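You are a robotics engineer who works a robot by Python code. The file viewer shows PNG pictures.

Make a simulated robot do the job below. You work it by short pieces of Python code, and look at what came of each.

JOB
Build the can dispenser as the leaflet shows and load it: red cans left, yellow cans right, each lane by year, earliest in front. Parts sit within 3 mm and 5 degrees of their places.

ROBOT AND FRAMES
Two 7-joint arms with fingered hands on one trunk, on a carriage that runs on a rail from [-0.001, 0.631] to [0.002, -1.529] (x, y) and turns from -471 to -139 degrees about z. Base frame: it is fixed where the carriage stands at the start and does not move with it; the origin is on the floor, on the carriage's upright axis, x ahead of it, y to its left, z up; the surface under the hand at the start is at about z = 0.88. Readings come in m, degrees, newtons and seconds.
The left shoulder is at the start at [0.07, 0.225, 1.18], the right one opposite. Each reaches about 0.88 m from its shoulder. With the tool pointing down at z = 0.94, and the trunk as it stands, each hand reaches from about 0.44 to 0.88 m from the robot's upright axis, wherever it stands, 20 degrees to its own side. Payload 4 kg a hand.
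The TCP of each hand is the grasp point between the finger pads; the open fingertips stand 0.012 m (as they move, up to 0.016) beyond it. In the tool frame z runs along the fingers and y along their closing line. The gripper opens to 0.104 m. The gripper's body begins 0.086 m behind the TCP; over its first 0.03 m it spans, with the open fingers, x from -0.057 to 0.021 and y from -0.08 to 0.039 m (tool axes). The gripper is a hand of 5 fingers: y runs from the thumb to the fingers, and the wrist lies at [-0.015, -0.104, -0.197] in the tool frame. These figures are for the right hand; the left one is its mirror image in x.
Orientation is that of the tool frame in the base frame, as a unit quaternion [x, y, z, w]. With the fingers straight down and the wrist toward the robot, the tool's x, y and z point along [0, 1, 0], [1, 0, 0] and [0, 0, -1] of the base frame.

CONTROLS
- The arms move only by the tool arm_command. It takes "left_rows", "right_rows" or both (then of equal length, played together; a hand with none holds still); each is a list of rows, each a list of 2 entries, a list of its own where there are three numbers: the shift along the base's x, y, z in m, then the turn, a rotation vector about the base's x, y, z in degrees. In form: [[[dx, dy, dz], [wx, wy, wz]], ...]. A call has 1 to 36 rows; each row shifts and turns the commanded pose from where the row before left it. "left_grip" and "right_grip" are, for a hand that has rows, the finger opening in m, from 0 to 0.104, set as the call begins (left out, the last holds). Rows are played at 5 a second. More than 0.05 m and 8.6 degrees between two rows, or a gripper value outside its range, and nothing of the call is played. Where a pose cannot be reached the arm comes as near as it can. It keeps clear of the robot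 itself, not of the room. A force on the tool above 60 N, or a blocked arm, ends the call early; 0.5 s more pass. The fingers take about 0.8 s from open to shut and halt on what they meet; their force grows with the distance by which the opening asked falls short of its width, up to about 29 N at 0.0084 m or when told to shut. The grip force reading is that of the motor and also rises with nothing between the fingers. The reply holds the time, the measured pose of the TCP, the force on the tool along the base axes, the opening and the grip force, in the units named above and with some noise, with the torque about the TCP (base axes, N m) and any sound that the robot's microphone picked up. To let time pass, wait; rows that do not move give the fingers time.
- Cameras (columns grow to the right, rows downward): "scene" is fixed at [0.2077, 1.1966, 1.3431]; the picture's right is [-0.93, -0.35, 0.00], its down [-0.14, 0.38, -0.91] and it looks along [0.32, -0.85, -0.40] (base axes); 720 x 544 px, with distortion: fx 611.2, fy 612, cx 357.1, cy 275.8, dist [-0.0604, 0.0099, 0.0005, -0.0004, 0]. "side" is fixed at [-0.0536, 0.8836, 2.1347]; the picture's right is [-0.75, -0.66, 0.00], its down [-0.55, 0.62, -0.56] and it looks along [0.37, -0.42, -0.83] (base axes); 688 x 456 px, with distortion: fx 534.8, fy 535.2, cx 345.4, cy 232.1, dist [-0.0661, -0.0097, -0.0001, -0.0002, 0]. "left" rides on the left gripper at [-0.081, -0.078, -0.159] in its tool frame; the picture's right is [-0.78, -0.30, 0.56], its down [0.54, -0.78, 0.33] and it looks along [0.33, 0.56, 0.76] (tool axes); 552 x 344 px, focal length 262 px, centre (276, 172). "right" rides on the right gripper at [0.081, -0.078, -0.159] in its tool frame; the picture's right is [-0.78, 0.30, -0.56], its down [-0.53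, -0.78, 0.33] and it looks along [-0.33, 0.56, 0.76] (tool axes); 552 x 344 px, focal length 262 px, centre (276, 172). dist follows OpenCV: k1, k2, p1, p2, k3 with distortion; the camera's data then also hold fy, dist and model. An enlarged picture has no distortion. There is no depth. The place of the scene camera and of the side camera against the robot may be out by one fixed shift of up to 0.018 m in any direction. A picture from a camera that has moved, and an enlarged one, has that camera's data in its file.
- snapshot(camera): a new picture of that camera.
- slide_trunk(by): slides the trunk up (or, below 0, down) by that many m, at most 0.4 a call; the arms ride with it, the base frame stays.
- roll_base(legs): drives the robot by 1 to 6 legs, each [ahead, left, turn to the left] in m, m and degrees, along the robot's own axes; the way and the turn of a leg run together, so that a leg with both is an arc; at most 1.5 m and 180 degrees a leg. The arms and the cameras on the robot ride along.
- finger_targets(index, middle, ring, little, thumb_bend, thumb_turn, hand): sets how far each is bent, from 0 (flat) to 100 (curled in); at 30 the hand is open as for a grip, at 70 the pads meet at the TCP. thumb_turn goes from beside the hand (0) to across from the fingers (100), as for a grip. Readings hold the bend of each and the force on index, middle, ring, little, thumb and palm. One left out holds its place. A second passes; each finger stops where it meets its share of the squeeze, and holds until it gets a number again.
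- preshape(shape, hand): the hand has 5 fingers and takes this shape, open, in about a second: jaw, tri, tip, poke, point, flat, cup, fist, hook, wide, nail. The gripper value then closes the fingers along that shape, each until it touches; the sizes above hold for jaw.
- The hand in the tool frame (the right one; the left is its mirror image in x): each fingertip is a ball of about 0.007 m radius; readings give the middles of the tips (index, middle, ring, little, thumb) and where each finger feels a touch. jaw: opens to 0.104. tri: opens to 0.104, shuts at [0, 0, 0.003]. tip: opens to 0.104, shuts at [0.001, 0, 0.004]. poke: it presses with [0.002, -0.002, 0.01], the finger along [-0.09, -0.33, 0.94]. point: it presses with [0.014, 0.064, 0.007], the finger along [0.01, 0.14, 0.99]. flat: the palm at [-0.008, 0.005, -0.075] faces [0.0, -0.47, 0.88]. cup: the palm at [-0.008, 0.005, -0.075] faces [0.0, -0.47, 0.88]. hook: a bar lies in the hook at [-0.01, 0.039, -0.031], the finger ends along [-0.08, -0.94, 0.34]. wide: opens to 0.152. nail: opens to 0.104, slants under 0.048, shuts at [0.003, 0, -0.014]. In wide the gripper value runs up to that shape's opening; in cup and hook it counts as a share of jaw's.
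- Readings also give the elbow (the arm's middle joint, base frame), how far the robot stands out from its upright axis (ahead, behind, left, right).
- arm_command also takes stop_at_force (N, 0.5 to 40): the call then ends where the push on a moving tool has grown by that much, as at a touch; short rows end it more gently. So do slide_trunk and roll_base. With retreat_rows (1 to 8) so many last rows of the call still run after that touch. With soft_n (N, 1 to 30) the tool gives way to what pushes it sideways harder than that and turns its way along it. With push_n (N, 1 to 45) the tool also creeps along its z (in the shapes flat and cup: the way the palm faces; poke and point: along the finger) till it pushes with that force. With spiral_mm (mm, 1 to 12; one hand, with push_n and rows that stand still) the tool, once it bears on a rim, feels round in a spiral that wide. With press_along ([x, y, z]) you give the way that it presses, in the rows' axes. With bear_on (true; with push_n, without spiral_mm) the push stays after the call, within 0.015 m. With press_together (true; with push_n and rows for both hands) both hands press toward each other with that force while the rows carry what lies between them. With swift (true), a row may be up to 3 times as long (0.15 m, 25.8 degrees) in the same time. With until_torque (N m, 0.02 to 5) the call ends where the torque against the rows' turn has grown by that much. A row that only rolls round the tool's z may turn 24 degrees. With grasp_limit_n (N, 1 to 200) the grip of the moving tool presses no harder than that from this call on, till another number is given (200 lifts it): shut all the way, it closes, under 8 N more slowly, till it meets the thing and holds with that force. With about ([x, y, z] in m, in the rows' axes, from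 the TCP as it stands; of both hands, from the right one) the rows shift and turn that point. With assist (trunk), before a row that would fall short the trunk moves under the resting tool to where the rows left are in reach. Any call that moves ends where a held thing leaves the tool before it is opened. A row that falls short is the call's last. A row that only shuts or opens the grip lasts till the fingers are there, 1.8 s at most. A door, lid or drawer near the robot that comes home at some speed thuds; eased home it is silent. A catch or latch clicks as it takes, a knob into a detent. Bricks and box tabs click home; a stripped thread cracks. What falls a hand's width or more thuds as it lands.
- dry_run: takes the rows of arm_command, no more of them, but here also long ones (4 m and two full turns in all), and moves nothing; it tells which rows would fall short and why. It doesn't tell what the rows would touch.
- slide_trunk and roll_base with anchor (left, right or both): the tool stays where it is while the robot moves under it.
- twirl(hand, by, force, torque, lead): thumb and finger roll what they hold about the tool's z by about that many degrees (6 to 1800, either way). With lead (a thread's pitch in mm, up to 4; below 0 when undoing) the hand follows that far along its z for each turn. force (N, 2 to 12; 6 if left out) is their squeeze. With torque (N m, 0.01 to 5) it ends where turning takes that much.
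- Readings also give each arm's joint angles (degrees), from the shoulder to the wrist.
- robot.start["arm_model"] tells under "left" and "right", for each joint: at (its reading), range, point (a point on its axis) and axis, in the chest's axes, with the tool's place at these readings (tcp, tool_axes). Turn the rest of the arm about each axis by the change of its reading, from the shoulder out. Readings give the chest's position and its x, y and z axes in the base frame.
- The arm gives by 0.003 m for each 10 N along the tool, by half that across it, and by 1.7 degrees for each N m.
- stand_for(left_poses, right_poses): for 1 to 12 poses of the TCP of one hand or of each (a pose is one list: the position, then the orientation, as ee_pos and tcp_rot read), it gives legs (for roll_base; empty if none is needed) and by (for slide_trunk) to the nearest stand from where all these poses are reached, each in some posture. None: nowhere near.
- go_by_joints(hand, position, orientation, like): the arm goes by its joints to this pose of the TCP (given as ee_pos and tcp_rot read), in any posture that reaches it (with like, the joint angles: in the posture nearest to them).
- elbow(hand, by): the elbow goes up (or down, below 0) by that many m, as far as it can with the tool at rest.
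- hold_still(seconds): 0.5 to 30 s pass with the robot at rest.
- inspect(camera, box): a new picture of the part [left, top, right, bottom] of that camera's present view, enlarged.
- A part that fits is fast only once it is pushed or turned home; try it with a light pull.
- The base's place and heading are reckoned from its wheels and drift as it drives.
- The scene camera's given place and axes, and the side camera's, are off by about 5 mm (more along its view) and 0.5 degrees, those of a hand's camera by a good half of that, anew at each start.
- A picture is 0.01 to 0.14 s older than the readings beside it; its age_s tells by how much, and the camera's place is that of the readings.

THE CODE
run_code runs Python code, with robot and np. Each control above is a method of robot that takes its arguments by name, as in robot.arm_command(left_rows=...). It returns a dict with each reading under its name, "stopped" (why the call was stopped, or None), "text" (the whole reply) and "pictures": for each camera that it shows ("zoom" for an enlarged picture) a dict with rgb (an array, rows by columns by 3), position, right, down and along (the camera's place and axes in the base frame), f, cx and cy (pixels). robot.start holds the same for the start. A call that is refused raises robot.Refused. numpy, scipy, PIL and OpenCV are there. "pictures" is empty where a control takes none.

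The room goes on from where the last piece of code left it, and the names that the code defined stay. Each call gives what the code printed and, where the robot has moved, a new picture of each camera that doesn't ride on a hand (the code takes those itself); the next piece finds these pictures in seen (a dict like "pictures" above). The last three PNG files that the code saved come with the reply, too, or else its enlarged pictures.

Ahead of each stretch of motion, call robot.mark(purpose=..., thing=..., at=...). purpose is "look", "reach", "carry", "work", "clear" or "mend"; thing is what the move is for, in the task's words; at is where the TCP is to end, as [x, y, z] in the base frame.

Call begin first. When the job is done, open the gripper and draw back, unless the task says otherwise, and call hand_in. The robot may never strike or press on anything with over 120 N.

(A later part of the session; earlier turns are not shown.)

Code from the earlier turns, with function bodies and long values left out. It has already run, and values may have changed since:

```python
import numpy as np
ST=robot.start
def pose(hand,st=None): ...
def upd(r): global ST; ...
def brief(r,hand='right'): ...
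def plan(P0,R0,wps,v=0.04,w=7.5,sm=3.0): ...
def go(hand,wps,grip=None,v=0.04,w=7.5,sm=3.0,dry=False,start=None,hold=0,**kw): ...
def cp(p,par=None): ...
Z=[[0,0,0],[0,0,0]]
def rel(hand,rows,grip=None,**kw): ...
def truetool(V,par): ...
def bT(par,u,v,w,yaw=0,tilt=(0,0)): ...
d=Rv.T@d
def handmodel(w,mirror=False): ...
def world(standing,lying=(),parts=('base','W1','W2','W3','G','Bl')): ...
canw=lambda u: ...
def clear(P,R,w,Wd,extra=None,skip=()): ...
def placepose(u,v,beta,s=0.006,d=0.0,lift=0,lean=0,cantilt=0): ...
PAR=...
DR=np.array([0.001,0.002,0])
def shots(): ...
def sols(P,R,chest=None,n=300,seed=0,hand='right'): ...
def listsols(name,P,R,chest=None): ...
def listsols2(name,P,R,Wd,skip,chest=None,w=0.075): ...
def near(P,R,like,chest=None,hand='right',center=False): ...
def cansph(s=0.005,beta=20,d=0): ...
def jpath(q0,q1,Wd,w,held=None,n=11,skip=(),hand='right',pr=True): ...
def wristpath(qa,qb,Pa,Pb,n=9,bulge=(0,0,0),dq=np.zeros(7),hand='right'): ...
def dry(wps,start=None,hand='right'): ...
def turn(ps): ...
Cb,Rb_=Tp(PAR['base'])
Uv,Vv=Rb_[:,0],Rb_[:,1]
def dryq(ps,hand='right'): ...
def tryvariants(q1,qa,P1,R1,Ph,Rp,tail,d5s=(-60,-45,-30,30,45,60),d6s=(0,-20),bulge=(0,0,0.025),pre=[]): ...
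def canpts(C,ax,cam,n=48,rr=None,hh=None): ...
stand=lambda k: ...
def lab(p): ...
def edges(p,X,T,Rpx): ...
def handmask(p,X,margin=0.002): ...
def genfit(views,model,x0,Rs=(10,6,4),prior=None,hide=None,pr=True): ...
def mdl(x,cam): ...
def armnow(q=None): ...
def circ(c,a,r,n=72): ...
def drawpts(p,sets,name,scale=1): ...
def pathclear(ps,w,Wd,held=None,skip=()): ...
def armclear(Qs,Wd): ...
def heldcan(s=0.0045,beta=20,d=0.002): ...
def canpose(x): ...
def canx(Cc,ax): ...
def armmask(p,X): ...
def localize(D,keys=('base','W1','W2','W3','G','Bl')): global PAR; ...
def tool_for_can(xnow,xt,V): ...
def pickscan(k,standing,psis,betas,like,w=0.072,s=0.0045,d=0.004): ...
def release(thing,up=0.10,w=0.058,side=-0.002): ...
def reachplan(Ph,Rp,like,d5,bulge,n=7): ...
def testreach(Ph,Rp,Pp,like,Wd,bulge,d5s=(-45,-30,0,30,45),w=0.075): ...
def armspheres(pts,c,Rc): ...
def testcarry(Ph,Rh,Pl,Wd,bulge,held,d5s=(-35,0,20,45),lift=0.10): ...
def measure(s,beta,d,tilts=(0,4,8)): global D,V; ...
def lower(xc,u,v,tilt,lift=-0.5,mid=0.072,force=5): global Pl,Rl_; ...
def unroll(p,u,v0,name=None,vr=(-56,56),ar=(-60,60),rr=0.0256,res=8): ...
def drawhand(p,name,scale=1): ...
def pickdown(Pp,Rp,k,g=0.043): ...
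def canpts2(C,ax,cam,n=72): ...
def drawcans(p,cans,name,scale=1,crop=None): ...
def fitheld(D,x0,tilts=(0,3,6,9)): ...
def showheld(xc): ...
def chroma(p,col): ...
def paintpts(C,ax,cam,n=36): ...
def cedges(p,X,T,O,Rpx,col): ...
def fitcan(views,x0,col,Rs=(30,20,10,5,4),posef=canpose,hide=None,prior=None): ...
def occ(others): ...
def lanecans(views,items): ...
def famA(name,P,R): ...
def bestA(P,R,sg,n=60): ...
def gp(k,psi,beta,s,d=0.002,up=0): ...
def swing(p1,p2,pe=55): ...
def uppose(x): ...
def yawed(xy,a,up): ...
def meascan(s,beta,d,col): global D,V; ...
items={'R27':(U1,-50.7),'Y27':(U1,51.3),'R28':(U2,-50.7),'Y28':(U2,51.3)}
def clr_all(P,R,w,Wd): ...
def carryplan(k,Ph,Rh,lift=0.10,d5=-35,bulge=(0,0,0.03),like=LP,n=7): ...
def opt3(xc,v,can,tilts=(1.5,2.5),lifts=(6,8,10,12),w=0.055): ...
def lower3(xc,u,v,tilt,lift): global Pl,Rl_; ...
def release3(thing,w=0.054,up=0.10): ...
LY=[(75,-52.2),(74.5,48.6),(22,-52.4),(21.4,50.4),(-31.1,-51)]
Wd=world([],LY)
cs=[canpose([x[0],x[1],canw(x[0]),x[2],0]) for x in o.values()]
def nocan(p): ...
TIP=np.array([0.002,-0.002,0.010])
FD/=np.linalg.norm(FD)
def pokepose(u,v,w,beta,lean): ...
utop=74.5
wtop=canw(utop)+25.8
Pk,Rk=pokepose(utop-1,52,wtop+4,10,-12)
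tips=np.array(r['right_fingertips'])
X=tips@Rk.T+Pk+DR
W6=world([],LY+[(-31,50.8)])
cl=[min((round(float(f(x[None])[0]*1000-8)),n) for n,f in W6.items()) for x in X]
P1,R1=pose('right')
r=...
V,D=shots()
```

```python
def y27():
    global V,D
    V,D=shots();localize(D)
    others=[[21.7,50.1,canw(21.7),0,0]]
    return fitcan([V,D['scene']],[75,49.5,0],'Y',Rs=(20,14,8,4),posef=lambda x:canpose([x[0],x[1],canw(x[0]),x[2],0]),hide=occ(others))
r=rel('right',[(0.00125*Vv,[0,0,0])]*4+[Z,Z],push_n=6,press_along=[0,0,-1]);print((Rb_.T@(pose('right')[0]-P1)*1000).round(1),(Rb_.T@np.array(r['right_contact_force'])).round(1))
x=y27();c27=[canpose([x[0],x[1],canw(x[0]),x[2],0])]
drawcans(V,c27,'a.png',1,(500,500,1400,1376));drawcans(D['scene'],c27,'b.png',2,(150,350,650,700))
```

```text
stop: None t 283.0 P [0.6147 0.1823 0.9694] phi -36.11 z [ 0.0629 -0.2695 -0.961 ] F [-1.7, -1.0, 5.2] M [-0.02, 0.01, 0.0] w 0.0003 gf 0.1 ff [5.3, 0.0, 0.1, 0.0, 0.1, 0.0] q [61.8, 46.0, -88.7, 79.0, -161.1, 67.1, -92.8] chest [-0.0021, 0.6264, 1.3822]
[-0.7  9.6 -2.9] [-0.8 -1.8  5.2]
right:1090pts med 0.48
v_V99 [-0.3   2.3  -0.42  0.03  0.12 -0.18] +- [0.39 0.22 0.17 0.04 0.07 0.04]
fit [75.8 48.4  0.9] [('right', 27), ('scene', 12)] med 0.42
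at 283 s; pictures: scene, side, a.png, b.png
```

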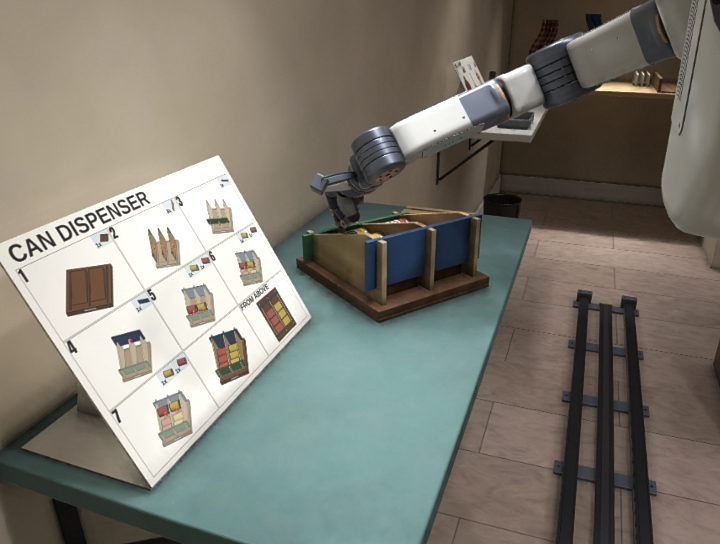

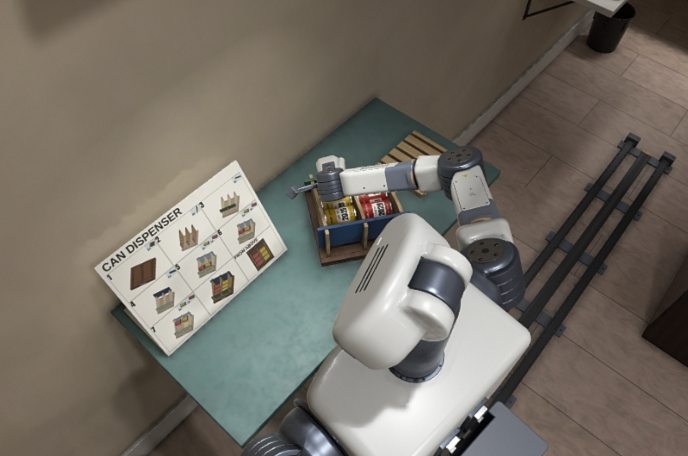

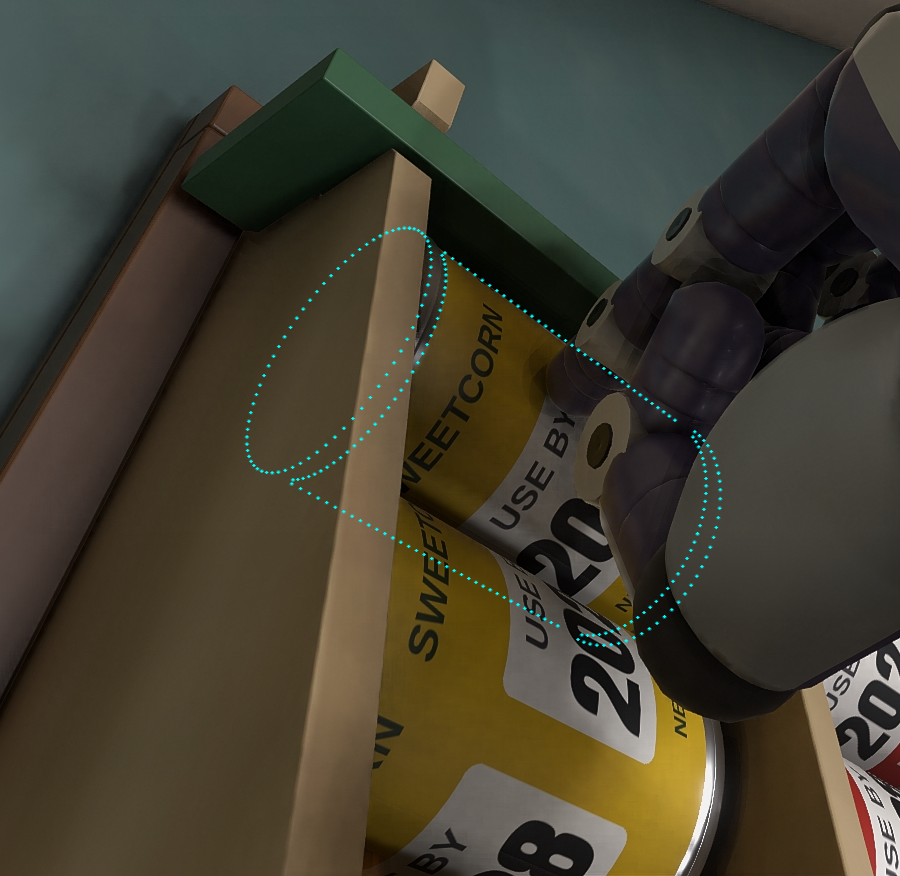

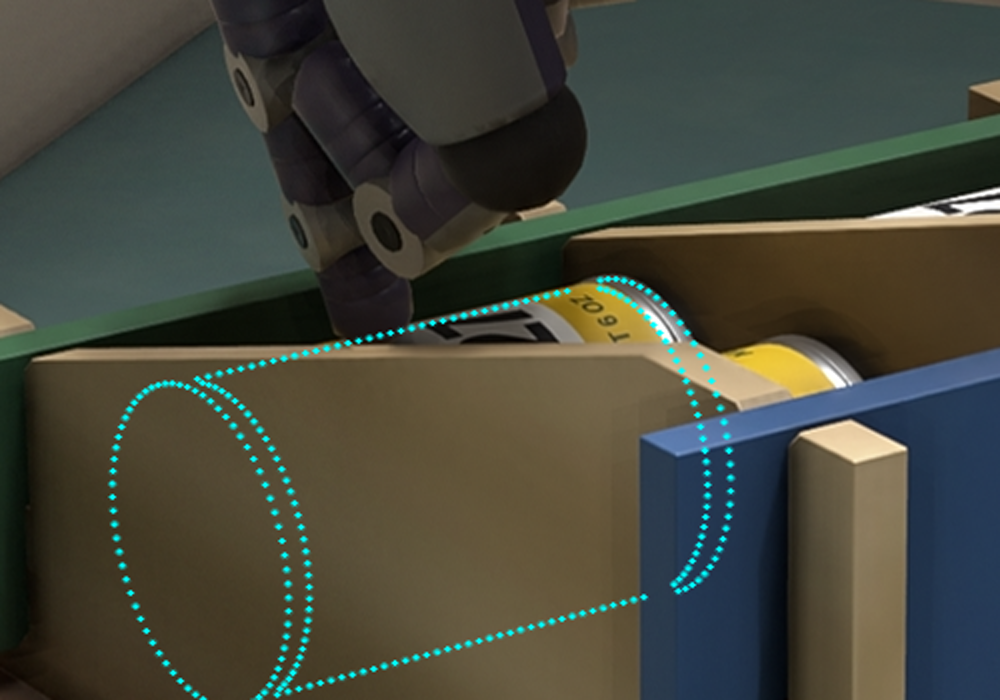

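```python
print(np.array(ST['right_fingertips']).round(4),ST['right_touch'])
def tri2(obs):
    A=np.zeros((3,3));b=np.zeros(3)
    for p,(x,y) in obs:
        c=cp(p);d=np.array(c['along'])+(x-c['cx'])/c['f']*np.array(c['right'])+(y-c['cy'])/c['f']*np.array(c['down']);d/=np.linalg.norm(d);M=np.eye(3)-np.outer(d,d);A+=M;b+=M@np.array(c['position'])
    return np.linalg.solve(A,b)
Pv,Rv=truetool(V,PAR);T_=lambda X:Rv.T@(X-Pv)
mcp=T_(tri2([(V,(1225,1135)),(D['scene'],(515/2+150,143/2+350))]));ip=T_(tri2([(V,(1101,946)),(D['scene'],(388/2+150,232/2+350))]));dip=T_(tri2([(V,(1095,810)),(D['scene'],(297/2+150,238/2+350))]));pip=T_(tri2([(V,(1180,724)),(D['scene'],(243/2+150,92/2+350))]))
print('mcp',mcp.round(4),'ip face',ip.round(4),'index dip face',dip.round(4),'pip face',pip.round(4))
tipc=np.array(ST['right_fingertips'])[0];print('tip centre uvw',(Rb_.T@(Pv+Rv@tipc-Cb)*1000).round(1))
SP=np.array([np.r_[mcp,0.014],np.r_[ip-[0.010,0,0],0.012],np.r_[(mcp+ip)/2,0.011],np.r_[dip-[0.008,0,0],0.010],np.r_[pip-[0.009,0,0],0.011],[-0.011,0.025,-0.035,0.011],[-0.028,0.022,-0.04,0.011],[-0.043,0.015,-0.048,0.010]])
def padpose(ang,v,gap,beta,lean):
    _,R=placepose(75,v,beta,0,0,lean=lean);rr=25.8+7.5+gap;Pt=bT(PAR,74.9+rr*np.sin(np.radians(ang)),v,29.5+rr*np.cos(np.radians(ang)))[0];return Pt-R@tipc,R
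for beta in(5,10):
  for lean in(-24,-28,-32,-36):
    P,R=padpose(13,48,-1.5,beta,lean);Sp,N=handmodel(0.0);Sp=np.r_[SP,Sp[(N=='palm')|(N=='wrist')|(N=='cam')]];X=Sp[:,:3]@R.T+P
    q,e,m=near(P-DR,R,ST['right_joint angles'],center=True)
    print(beta,lean,sorted((round(float((d:=f(X)-Sp[:,3]).min()*1000),1),n,int(d.argmin())) for n,f in W6.items())[:4],dryq([(P-DR+[0,0,0.006],R),(P-DR,R)]),q.round(0),armclear(q[None],W6))
```

```text
[[ 0.0029  0.0022  0.0028]
 [-0.0089 -0.0047 -0.0472]
 [-0.025  -0.0068 -0.0551]
 [-0.0379 -0.0093 -0.0621]
 [ 0.0063 -0.0031 -0.041 ]] [[0.0033, 0.0044, 0.0112], None, None, None, None]
mcp [ 0.0003 -0.0446 -0.0522] ip face [ 0.0094 -0.02   -0.0255] index dip face [ 0.0092  0.0095 -0.0075] pip face [ 0.0119  0.0179 -0.0318]
tip centre uvw [73.9 60.3 64.9]
5 -24 [(8.2, 'can1', 3), (12.5, 'G', 3), (12.6, 'can3', 1), (29.3, 'can5', 0)] ok [  85.   40. -137.   83. -164.   61.  -51.] (72, 'Bl')
5 -28 [(8.1, 'can1', 3), (9.3, 'can3', 2), (13.2, 'G', 3), (24.6, 'can5', 0)] (row 2: joint 3, 5 at its end (1 is at the shoul [  88.   36. -146.   83. -164.   64.  -42.] (62, 'Bl')
5 -32 [(5.5, 'can3', 2), (8.0, 'can1', 3), (12.5, 'Bl', 38), (13.9, 'G', 3)] (row 1: joint 3, 5 at its end (1 is at the shoul [  87.   33. -147.   82. -164.   67.  -37.] (55, 'Bl')
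5 -36 [(-0.3, 'Bl', 38), (1.8, 'can3', 2), (7.9, 'can1', 3), (13.4, 'W2', 38)] (row 1: joint 3, 5 at its end (1 is at the shoul [  86.   32. -147.   82. -164.   72.  -33.] (46, 'Bl')
10 -24 [(8.2, 'can1', 3), (12.5, 'G', 3), (12.5, 'can3', 2), (29.1, 'can5', 0)] ok [  82.   40. -131.   81. -163.   65.  -59.] (70, 'Bl')
10 -28 [(8.1, 'can1', 3), (8.8, 'can3', 2), (13.2, 'G', 3), (24.4, 'can5', 0)] ok [  84.   37. -138.   81. -164.   68.  -51.] (59, 'Bl')
10 -32 [(5.1, 'can3', 2), (8.0, 'can1', 3), (11.8, 'Bl', 38), (13.9, 'G', 3)] ok [  85.   33. -145.   81. -164.   71.  -44.] (48, 'Bl')
10 -36 [(-1.0, 'Bl', 38), (1.4, 'can3', 2), (7.5, 'W1', 38), (7.9, 'can1', 3)] (row 1: joint 3, 5 at its end (1 is at the shoul [  85.   30. -147.   80. -164.   74.  -39.] (39, 'Bl')
at 283 s; pictures: scene, side
```

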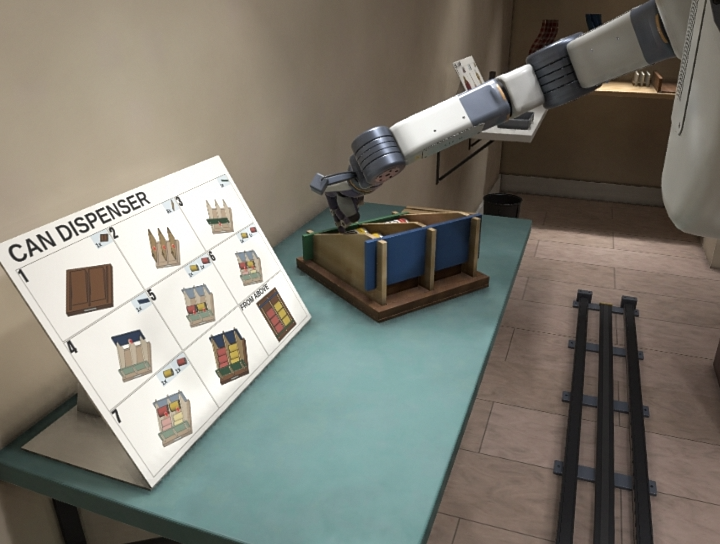

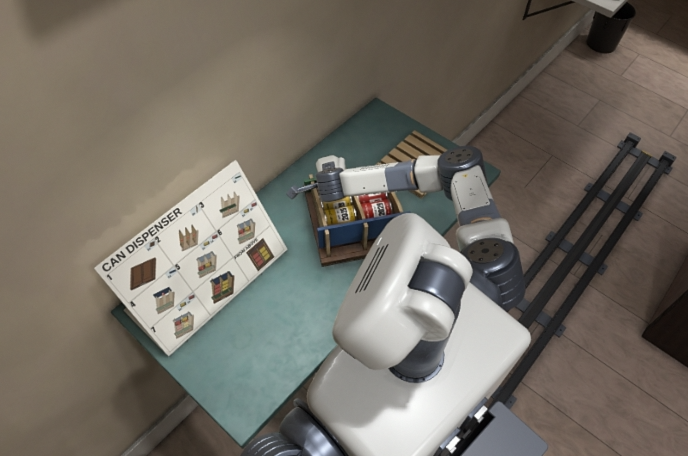

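```python
TH=np.array([0,-0.060,0.002])
def thumbpose(ang,v,gap,beta,lean):
    _,R=placepose(75,v,beta,0,0,lean=lean);rr=25.8+7.5+gap;Pt=bT(PAR,74.9+rr*np.sin(np.radians(ang)),v,29.5+rr*np.cos(np.radians(ang)))[0];return Pt-R@TH-DR,R
P1,R1=pose('right')
for beta,lean in((8,0),(12,0),(12,4),(16,0)):
    P,R=thumbpose(-8,46,-2,beta,lean);q,e,m=near(P,R,ST['right_joint angles'],center=True)
    wps=[(P1+[0,0,0.025],R1),(P+[0,0,0.04],R),(P,R)]
    print(beta,lean,P.round(3),clear(P+DR,R,0.104,W6,skip=('can1',))[:4],clear(P+DR,R,0.104,{'c':W6['can1']}),dryq(plan(P1,R1,wps,0.02,5,2)),q.round(0),round(m))
```

```text
8 0 [0.654 0.138 0.964] [(19.5, 'G', 'thumb'), (21.2, 'can3', 'thumb'), (33.1, 'W2', 'thumb'), (41.1, 'W1', 'thumb')] [(-2.7, 'c', 'thumb')] ok [  71.   40.  -97.   55. -132.   52. -113.] 32
12 0 [0.654 0.138 0.964] [(19.4, 'G', 'thumb'), (21.2, 'can3', 'thumb'), (33.3, 'W2', 'thumb'), (39.9, 'W1', 'thumb')] [(-2.7, 'c', 'thumb')] ok [  72.   38.  -99.   54. -133.   54. -113.] 31
12 4 [0.654 0.138 0.959] [(18.6, 'G', 'thumb'), (21.2, 'can3', 'thumb'), (33.3, 'W2', 'thumb'), (39.9, 'W1', 'thumb')] [(-2.7, 'c', 'thumb')] ok [  71.   36.  -97.   48. -127.   55. -121.] 37
16 0 [0.654 0.138 0.964] [(19.4, 'G', 'thumb'), (21.2, 'can3', 'thumb'), (33.3, 'W2', 'thumb'), (38.7, 'W1', 'thumb')] [(-2.7, 'c', 'thumb')] ok [  73.   35. -101.   51. -133.   57. -114.] 31
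at 283 s; pictures: scene, side
```

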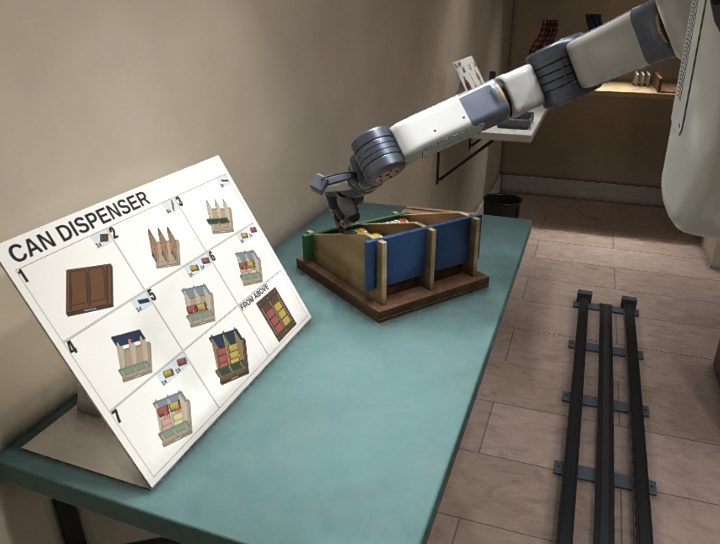

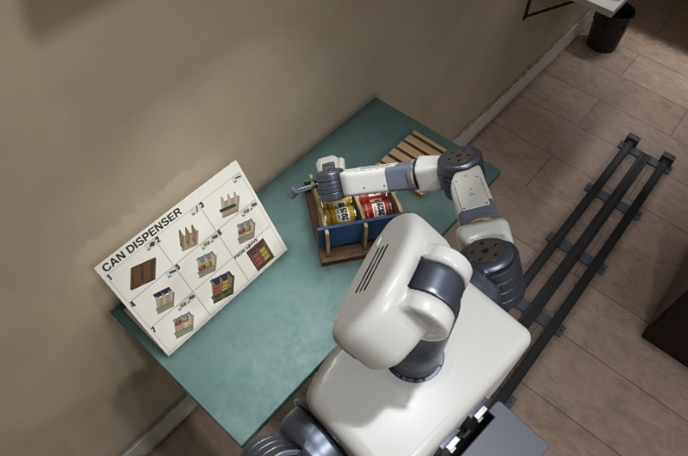

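```python
import inspect as _i
print(pose('right'))
print(y27())
P,R=thumbpose(-8,46,3,12,2); print(P,R if not hasattr(R,'as_matrix') else R.as_matrix())
```

```text
(array([0.6147, 0.1823, 0.9694]), array([[ 0.6107,  0.7894,  0.0629],
       [ 0.7719, -0.5758, -0.2695],
       [-0.1765,  0.2131, -0.961 ]]))
right:1085pts med 0.42
v_V100 [-0.44  2.4  -0.3   0.04  0.11 -0.17] +- [0.4  0.22 0.16 0.03 0.07 0.05]
fit [75.8 48.4  1.1] [('right', 27), ('scene', 13)] med 0.46
[75.8132 48.3856  1.0784]
[0.6534 0.1386 0.9665] [[ 0.5704  0.8075 -0.1501]
 [ 0.7946 -0.5888 -0.1479]
 [-0.2078 -0.0349 -0.9776]]
at 283 s; pictures: 2957_zoom.png, 2958_zoom.png, 2959_zoom.png
```

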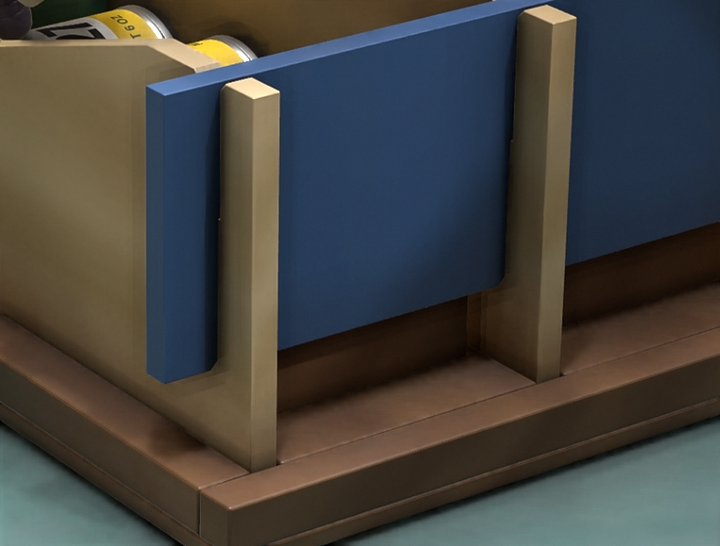

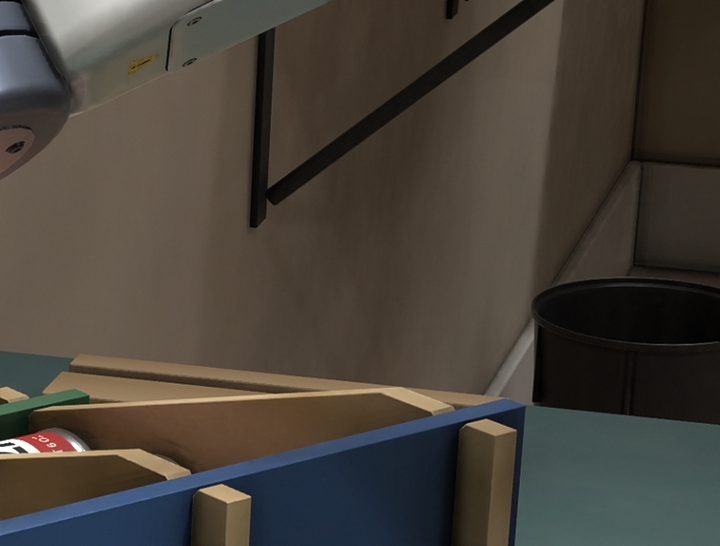

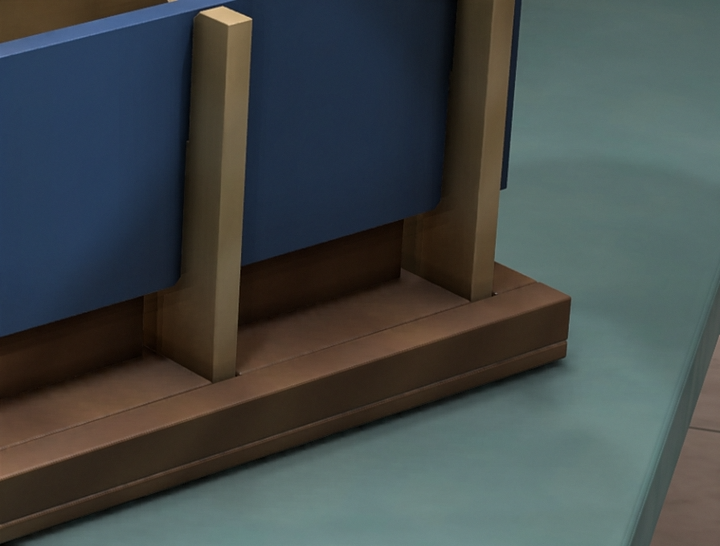

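```python
P,R=thumbpose(-8,46,3,12,2)
P0,R0=pose('right')
wps=[(P0+[0,0,0.025],R0),(P+[0,0,0.04],R)]
print(dryq(wps+[(P,R)]))
robot.mark(purpose='mend',thing='yellow 2027 can: centre it in its lane',at=list(map(float,P)))
r=go('right',wps,v=0.02)
r=upd(robot.preshape(shape='jaw',hand='right'));brief(r,'right')
print(r['text'][:1500])
```

```text
ok
stop: None t 285.1 P [0.6538 0.138  1.001 ] phi -36.18 z [-0.1527 -0.1426 -0.9779] F [0.2, -0.1, 0.5] M [0.01, 0.03, 0.0] w 0.0003 gf 0.0 ff [0.1, 0.0, 0.0, 0.0, 0.0, 0.0] q [69.7, 40.5, -85.0, 57.6, -135.9, 62.8, -121.6] chest [-0.0004, 0.6262, 1.3816]
stop: None t 286.0 P [0.6539 0.1379 1.0008] phi -36.02 z [-0.1517 -0.1447 -0.9778] F [-0.6, -0.5, 0.2] M [0.01, 0.01, -0.01] w 0.0955 gf 0.1 ff [0.0, 0.0, 0.0, 0.0, 0.0, 0.1] q [69.7, 40.5, -85.0, 57.6, -136.0, 62.8, -121.6] chest [-0.0002, 0.6261, 1.3816]
clock: 286.0
left_ee_pos: [0.1432, 1.1155, 0.9096]
left_tcp_rot: [0.663, 0.749, 0.0, -0.001]
left_contact_force: [-0.7, 0.5, 0.1]
left_moment: [-0.01, -0.05, -0.01]
left_gripper_width: 0.1039
left_grasp_force: 0.0
left_shape: jaw
left_bend: [30.0, 30.0, 30.0, 30.0, 30.0, 97.0]
left_finger forces: [0.0, 0.0, 0.0, 0.1, 0.1, 0.1]
left_fingertips: [[-0.0055, 0.0577, 0.0029], [0.0112, 0.059, 0.0042], [0.0286, 0.0599, 0.0002], [0.0434, 0.0577, -0.0193], [-0.0003, -0.0588, 0.0016]]
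left_joint angles: [-51.1, -1.2, 58.4, 114.7, 68.8, -56.5, -49.9]
left_elbow: [-0.1694, 0.877, 1.1597]
right_ee_pos: [0.6539, 0.1379, 1.0008]
right_tcp_rot: [0.885, 0.453, -0.101, 0.03]
right_contact_force: [-0.6, -0.5, 0.2]
right_moment: [0.01, 0.01, -0.01]
right_gripper_width: 0.0955
right_grasp_force: 0.1
right_shape: jaw
right_bend: [32.0, 35.0, 37.0, 41.0, 33.0, 97.0]
right_finger forces: [0.0, 0.0, 0.0, 0.0, 0.0, 0.1]
right_fingertips: [[0.0051, 0.0563, 0.0039], [-0.0111, 0.052, 0.005], [-0.0269, 0.0508, 0.0021], [-0.0443, 0.0466, -0.0142], [0.0006, -0.0569, 0.0021]]
right_joint angles: [69.7, 40.5, -85.0, 57.6, -136.0, 62.8, -121.6]
right_elbow: [0.2845, 0.1677, 1.2915]
trunk travel left (down, up): [-0.877, 0.063]
robot x, y, heading: [-0.0004, 0.6299, -4.8]
stands out: [0.762, 0.27, 0.565, 2.377]
chest position: [-0.0002, 0.6261, 1.3816]
chest axes: [[0.9961, -0.0879, -0.0001], [0.0879, 0.9961, 0.0], [0.0001, 0.0, 1.0]]
at 286 s; pictures: scene, side
```

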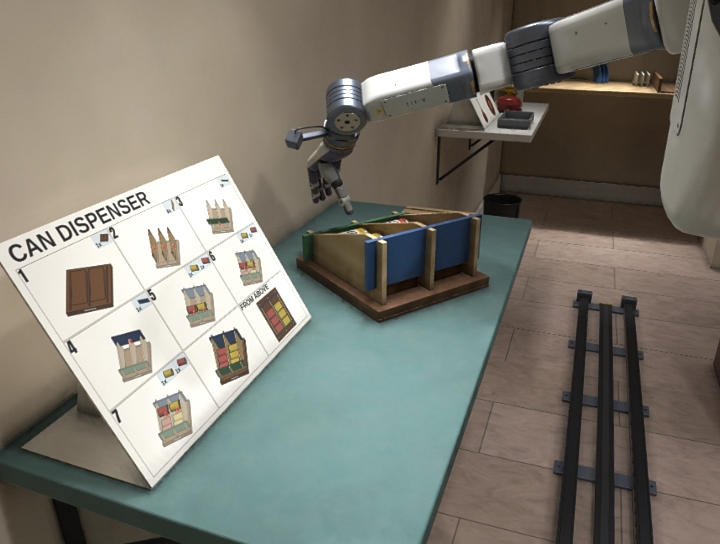

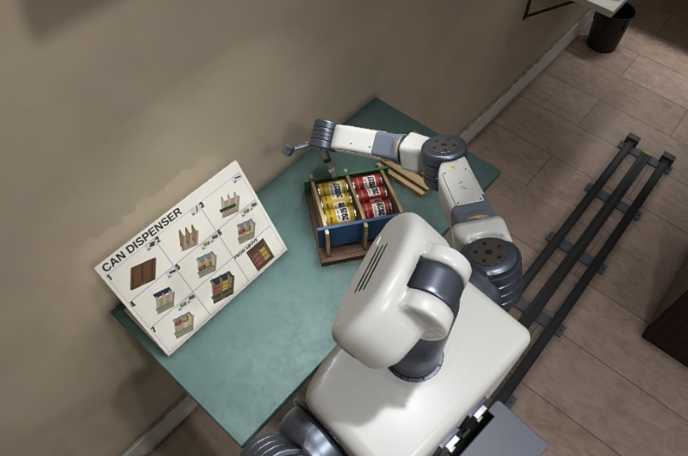

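```python
P,R=thumbpose(-8,46,4,12,2)
r=go('right',[(P,R)],v=0.012,grip=0.104,hold=1)
print(r['right_fingertips'])
x=y27();print(x)
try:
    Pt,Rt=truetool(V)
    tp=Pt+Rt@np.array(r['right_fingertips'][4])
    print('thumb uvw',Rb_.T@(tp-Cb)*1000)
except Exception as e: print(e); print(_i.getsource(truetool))
from PIL import Image
Image.fromarray(V['rgb']).save('h.png')
```

```text
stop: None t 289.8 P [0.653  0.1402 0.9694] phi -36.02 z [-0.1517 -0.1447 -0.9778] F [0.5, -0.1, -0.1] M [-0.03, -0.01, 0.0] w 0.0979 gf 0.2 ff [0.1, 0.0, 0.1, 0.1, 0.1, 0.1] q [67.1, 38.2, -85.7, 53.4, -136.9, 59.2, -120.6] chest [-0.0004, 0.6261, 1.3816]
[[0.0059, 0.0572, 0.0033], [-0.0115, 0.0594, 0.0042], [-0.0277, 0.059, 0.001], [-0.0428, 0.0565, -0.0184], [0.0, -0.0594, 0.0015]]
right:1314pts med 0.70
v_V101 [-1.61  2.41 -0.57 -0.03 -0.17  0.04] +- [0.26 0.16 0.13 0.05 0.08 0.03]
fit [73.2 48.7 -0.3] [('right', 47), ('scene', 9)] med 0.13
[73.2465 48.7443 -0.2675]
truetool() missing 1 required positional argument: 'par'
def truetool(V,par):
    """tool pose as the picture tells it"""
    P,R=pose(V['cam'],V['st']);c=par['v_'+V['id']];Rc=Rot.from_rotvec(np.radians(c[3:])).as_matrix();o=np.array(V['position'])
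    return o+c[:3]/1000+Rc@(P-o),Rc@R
at 308 s; pictures: scene, side, h.png
```

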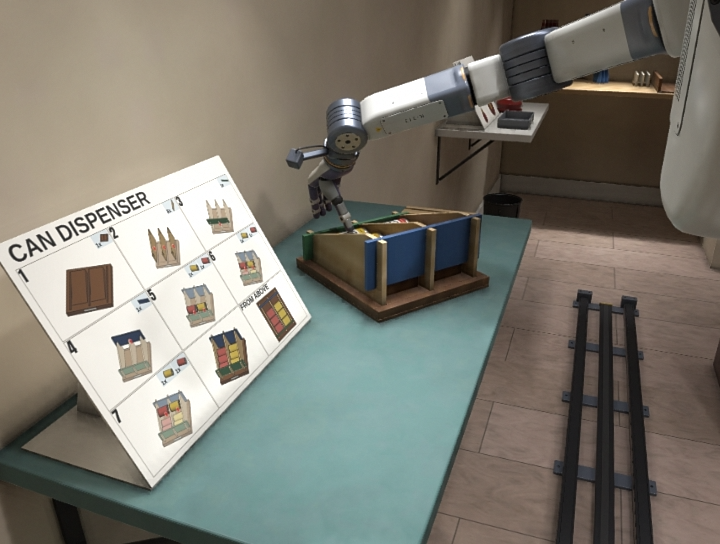

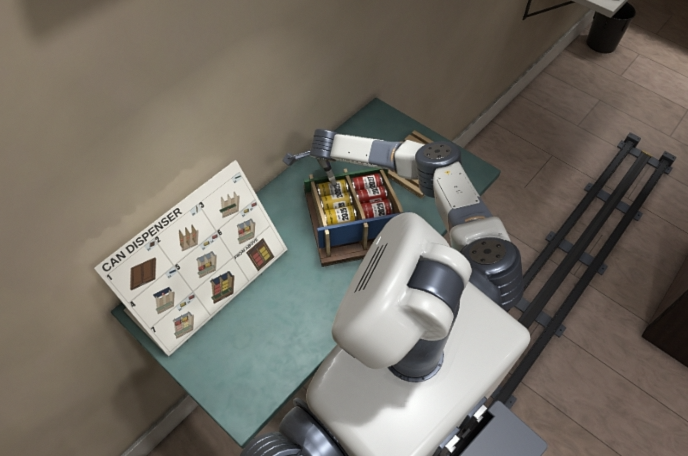

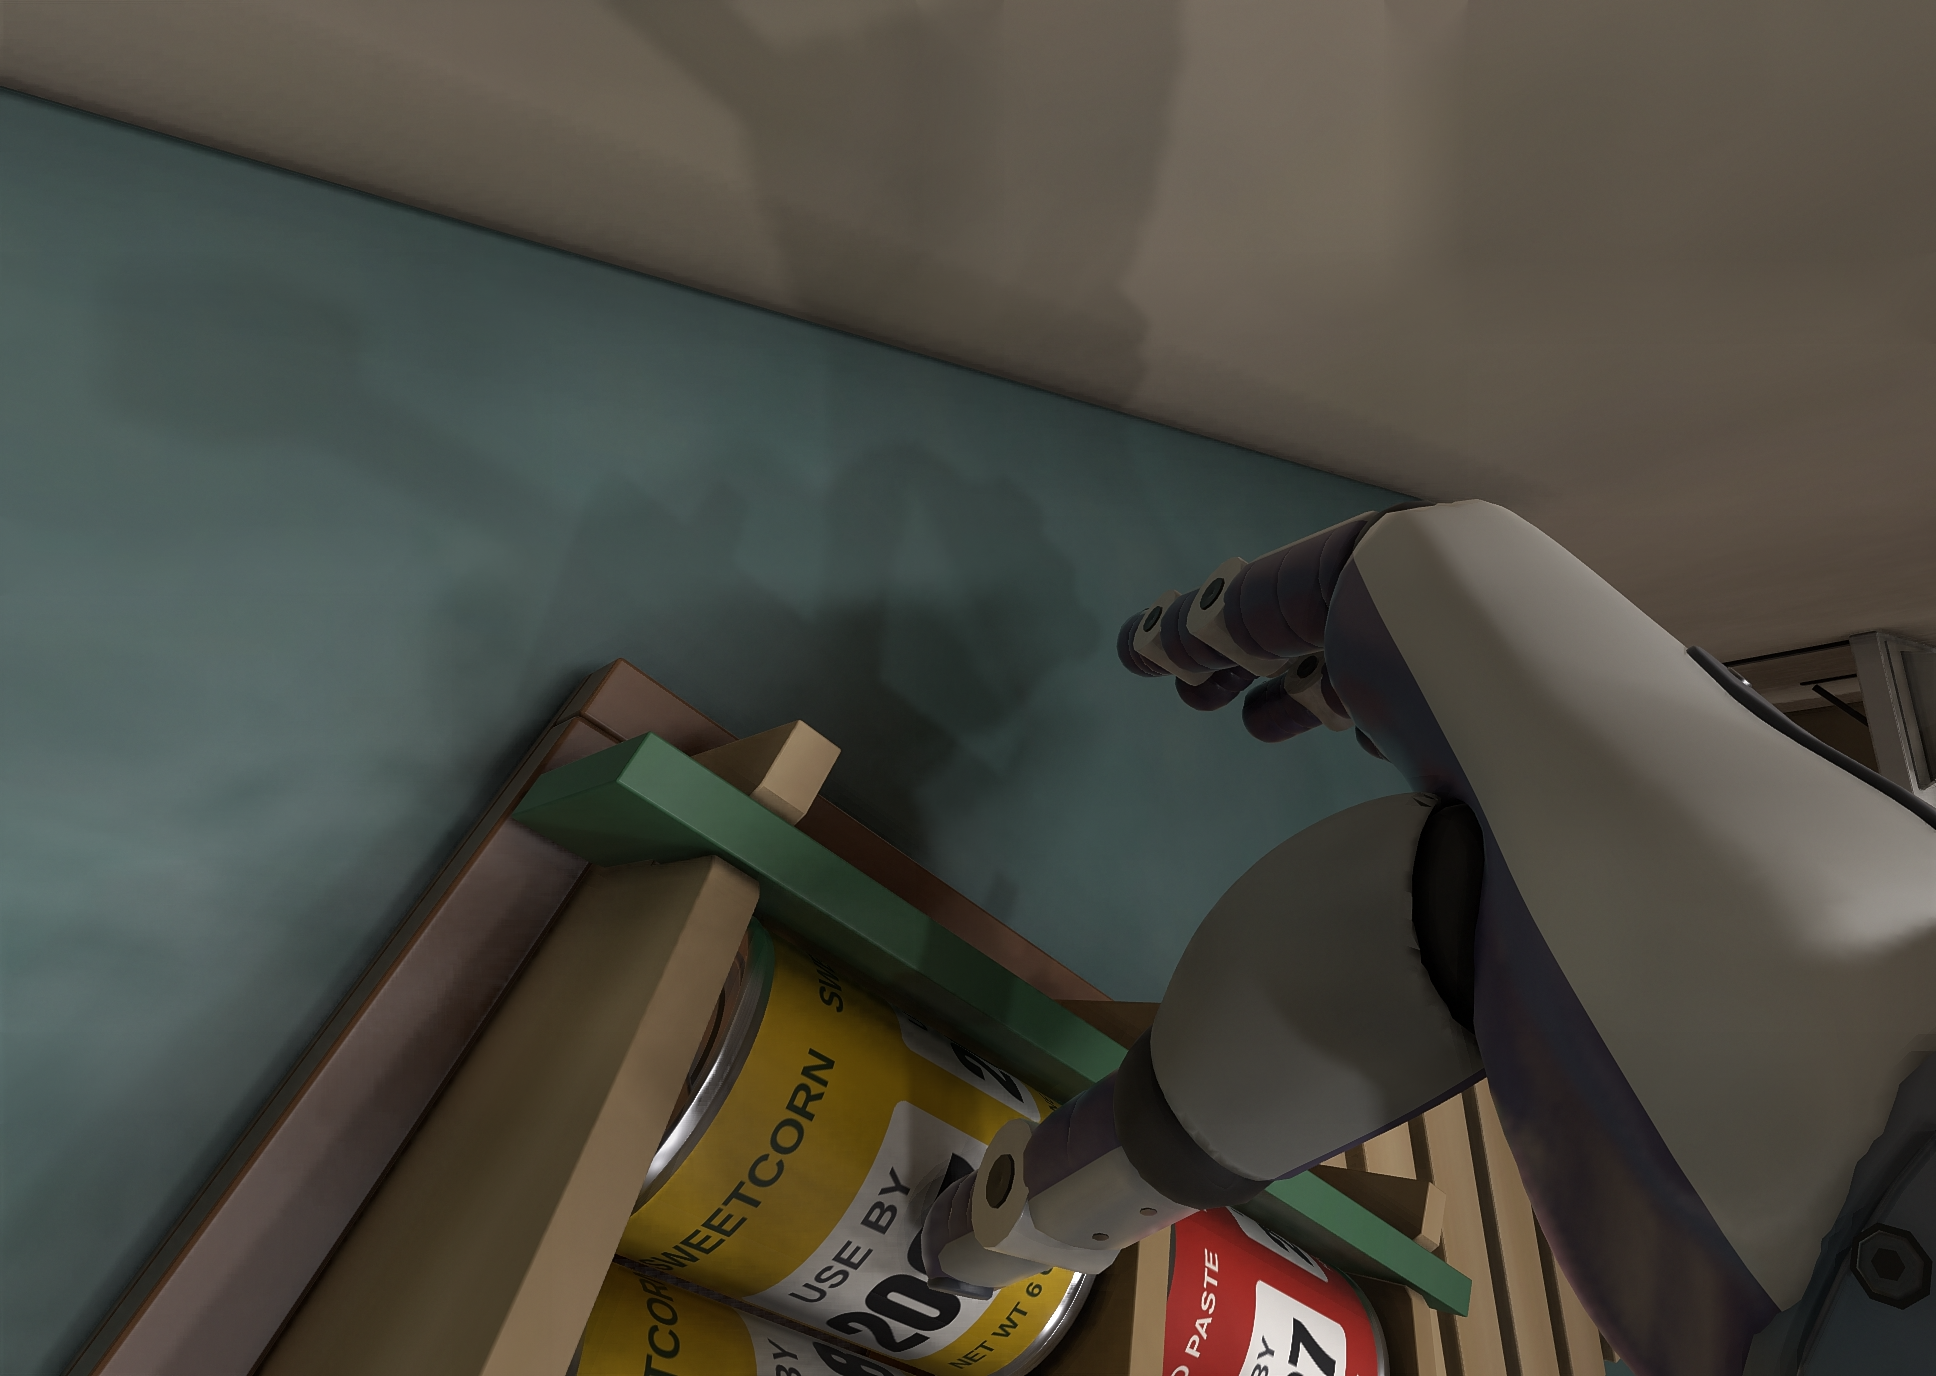

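```python
r=rel('right',[([0,0,-0.002],[0,0,0]),([0,0,-0.002],[0,0,0]),Z,Z,Z],push_n=7,press_along=[0,0,-1])
Pa=pose('right')[0]
print(r['right_fingertips'][4])
if r['right_finger forces'][4]>3:
    r=rel('right',[(0.00125*Vv,[0,0,0])]*4+[Z,Z],push_n=7,press_along=[0,0,-1])
    print('moved',(pose('right')[0]-Pa)@np.array([Uv,Vv,[0,0,1]]).T*1000, r['right_fingertips'][4], 'Fv',np.dot(r['right_contact_force'],Vv))
x=y27();print(x)
Image.fromarray(V['rgb']).save('h.png')
```

```text
stop: None t 311.8 P [0.6524 0.1405 0.9622] phi -36.06 z [-0.1579 -0.1411 -0.9773] F [-0.5, -0.4, 7.8] M [0.27, 0.35, -0.01] w 0.0976 gf 0.1 ff [0.1, 0.1, 0.1, 0.0, 7.4, 0.1] q [66.6, 37.1, -85.7, 51.3, -136.2, 58.2, -121.5] chest [-0.0016, 0.6269, 1.3816]
[-0.0009, -0.0612, 0.0008]
stop: None t 313.9 P [0.6536 0.1436 0.9623] phi -35.81 z [-0.1593 -0.1424 -0.9769] F [-3.2, -1.8, 8.1] M [0.25, 0.36, 0.17] w 0.096 gf 0.1 ff [0.0, 0.1, 0.1, 0.1, 7.5, 0.0] q [66.7, 36.7, -85.8, 51.0, -136.2, 58.4, -121.7] chest [-0.0037, 0.628, 1.382]
moved [-0.8567  3.2119  0.1   ] [-0.0017, -0.0583, 0.002] Fv -3.339702141752083
right:1117pts med 0.76
v_V102 [ 1.04  2.23 -2.08 -0.02  0.08 -0.14] +- [0.24 0.14 0.15 0.05 0.08 0.03]
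fit [73.6 49.1 -0.4] [('right', 38), ('scene', 9)] med 0.32
[73.5853 49.1463 -0.4021]
at 332 s; pictures: scene, side, h.png
```

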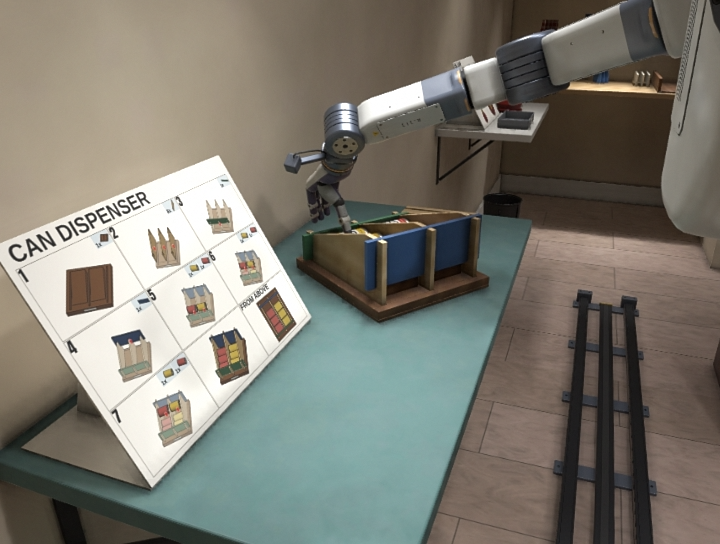

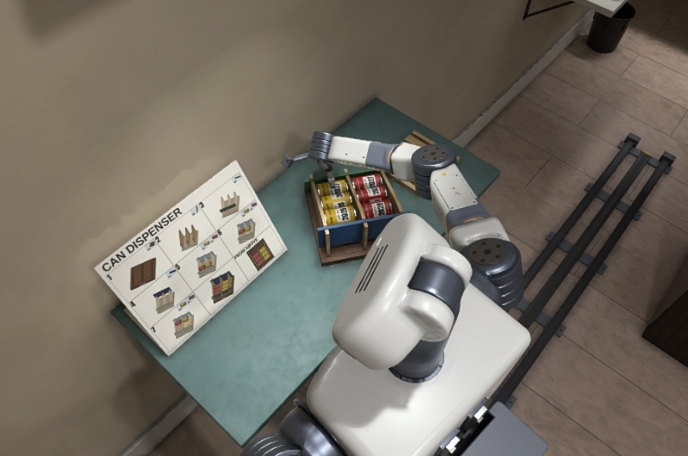

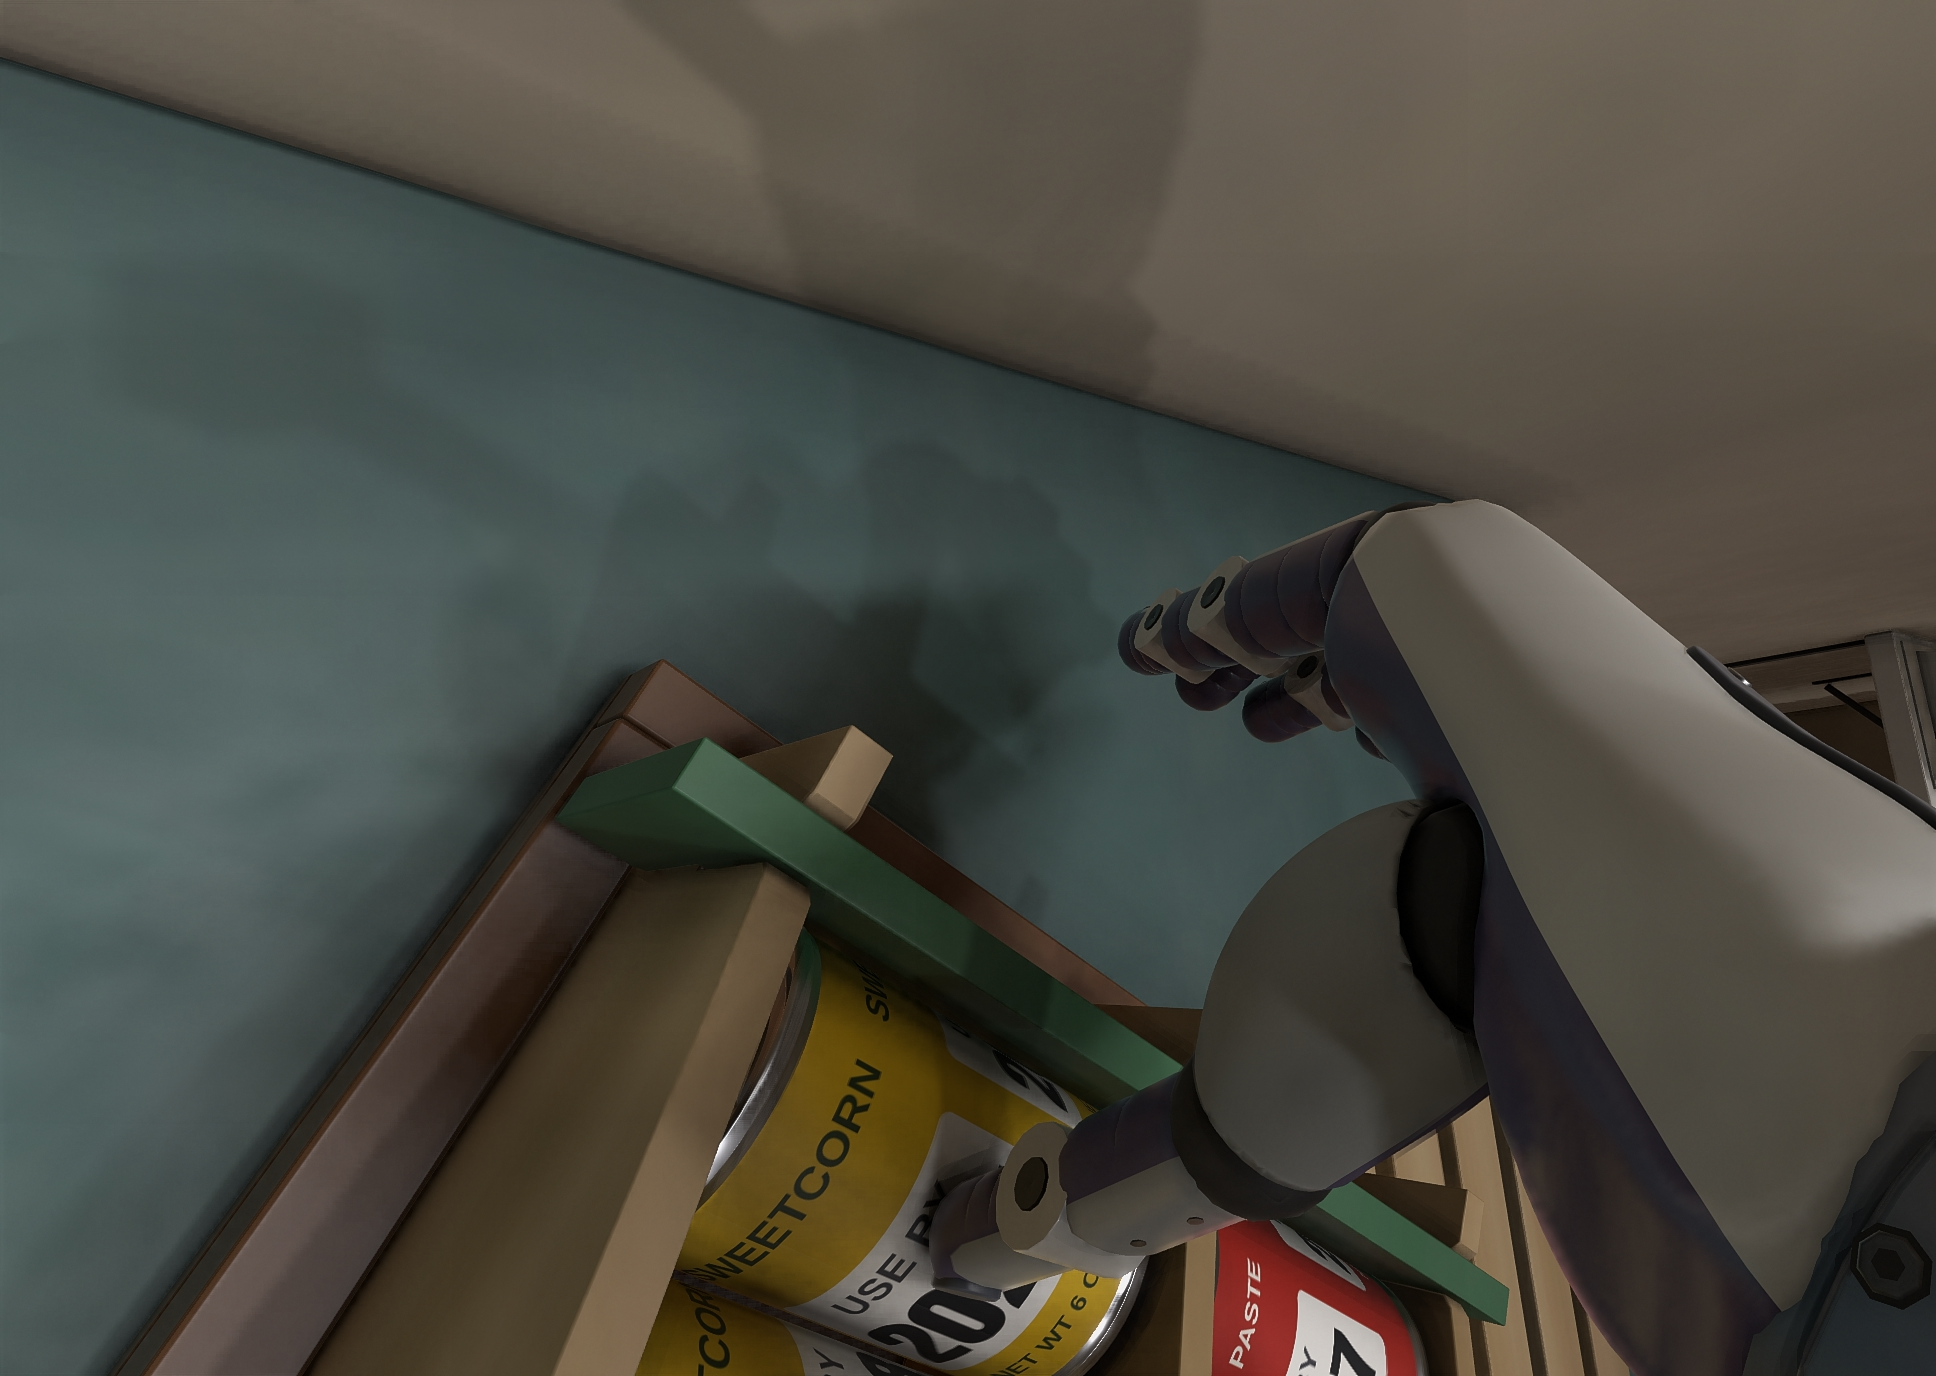

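```python
Pa=pose('right')[0]
r=rel('right',[(0.001*Vv,[0,0,0])]*3+[Z,Z],push_n=7,press_along=[0,0,-1])
print('moved',(pose('right')[0]-Pa)@np.array([Uv,Vv,[0,0,1]]).T*1000, r['right_fingertips'][4], 'Fv',np.dot(r['right_contact_force'],Vv))
x=y27();print(x)
Image.fromarray(V['rgb']).save('h.png')
```

```text
stop: None t 335.9 P [0.6561 0.146  0.9612] phi -35.97 z [-0.1594 -0.1421 -0.9769] F [-1.5, -1.1, 7.0] M [0.2, 0.32, 0.09] w 0.0974 gf 0.1 ff [0.0, 0.0, 0.0, 0.1, 6.5, 0.1] q [66.7, 36.1, -85.8, 50.4, -136.3, 58.4, -121.4] chest [-0.0032, 0.6284, 1.382]
moved [ 0.6061  3.4121 -1.1   ] [-0.0018, -0.0602, 0.0] Fv -1.7725434769994477
right:1318pts med 1.00
v_V103 [-1.98  1.31  1.13  0.   -0.1   0.01] +- [0.24 0.16 0.14 0.05 0.08 0.03]
fit [73.1 49.8 -0.6] [('right', 39), ('scene', 9)] med 0.46
[73.1088 49.7516 -0.5967]
at 354 s; pictures: scene, side, h.png
```

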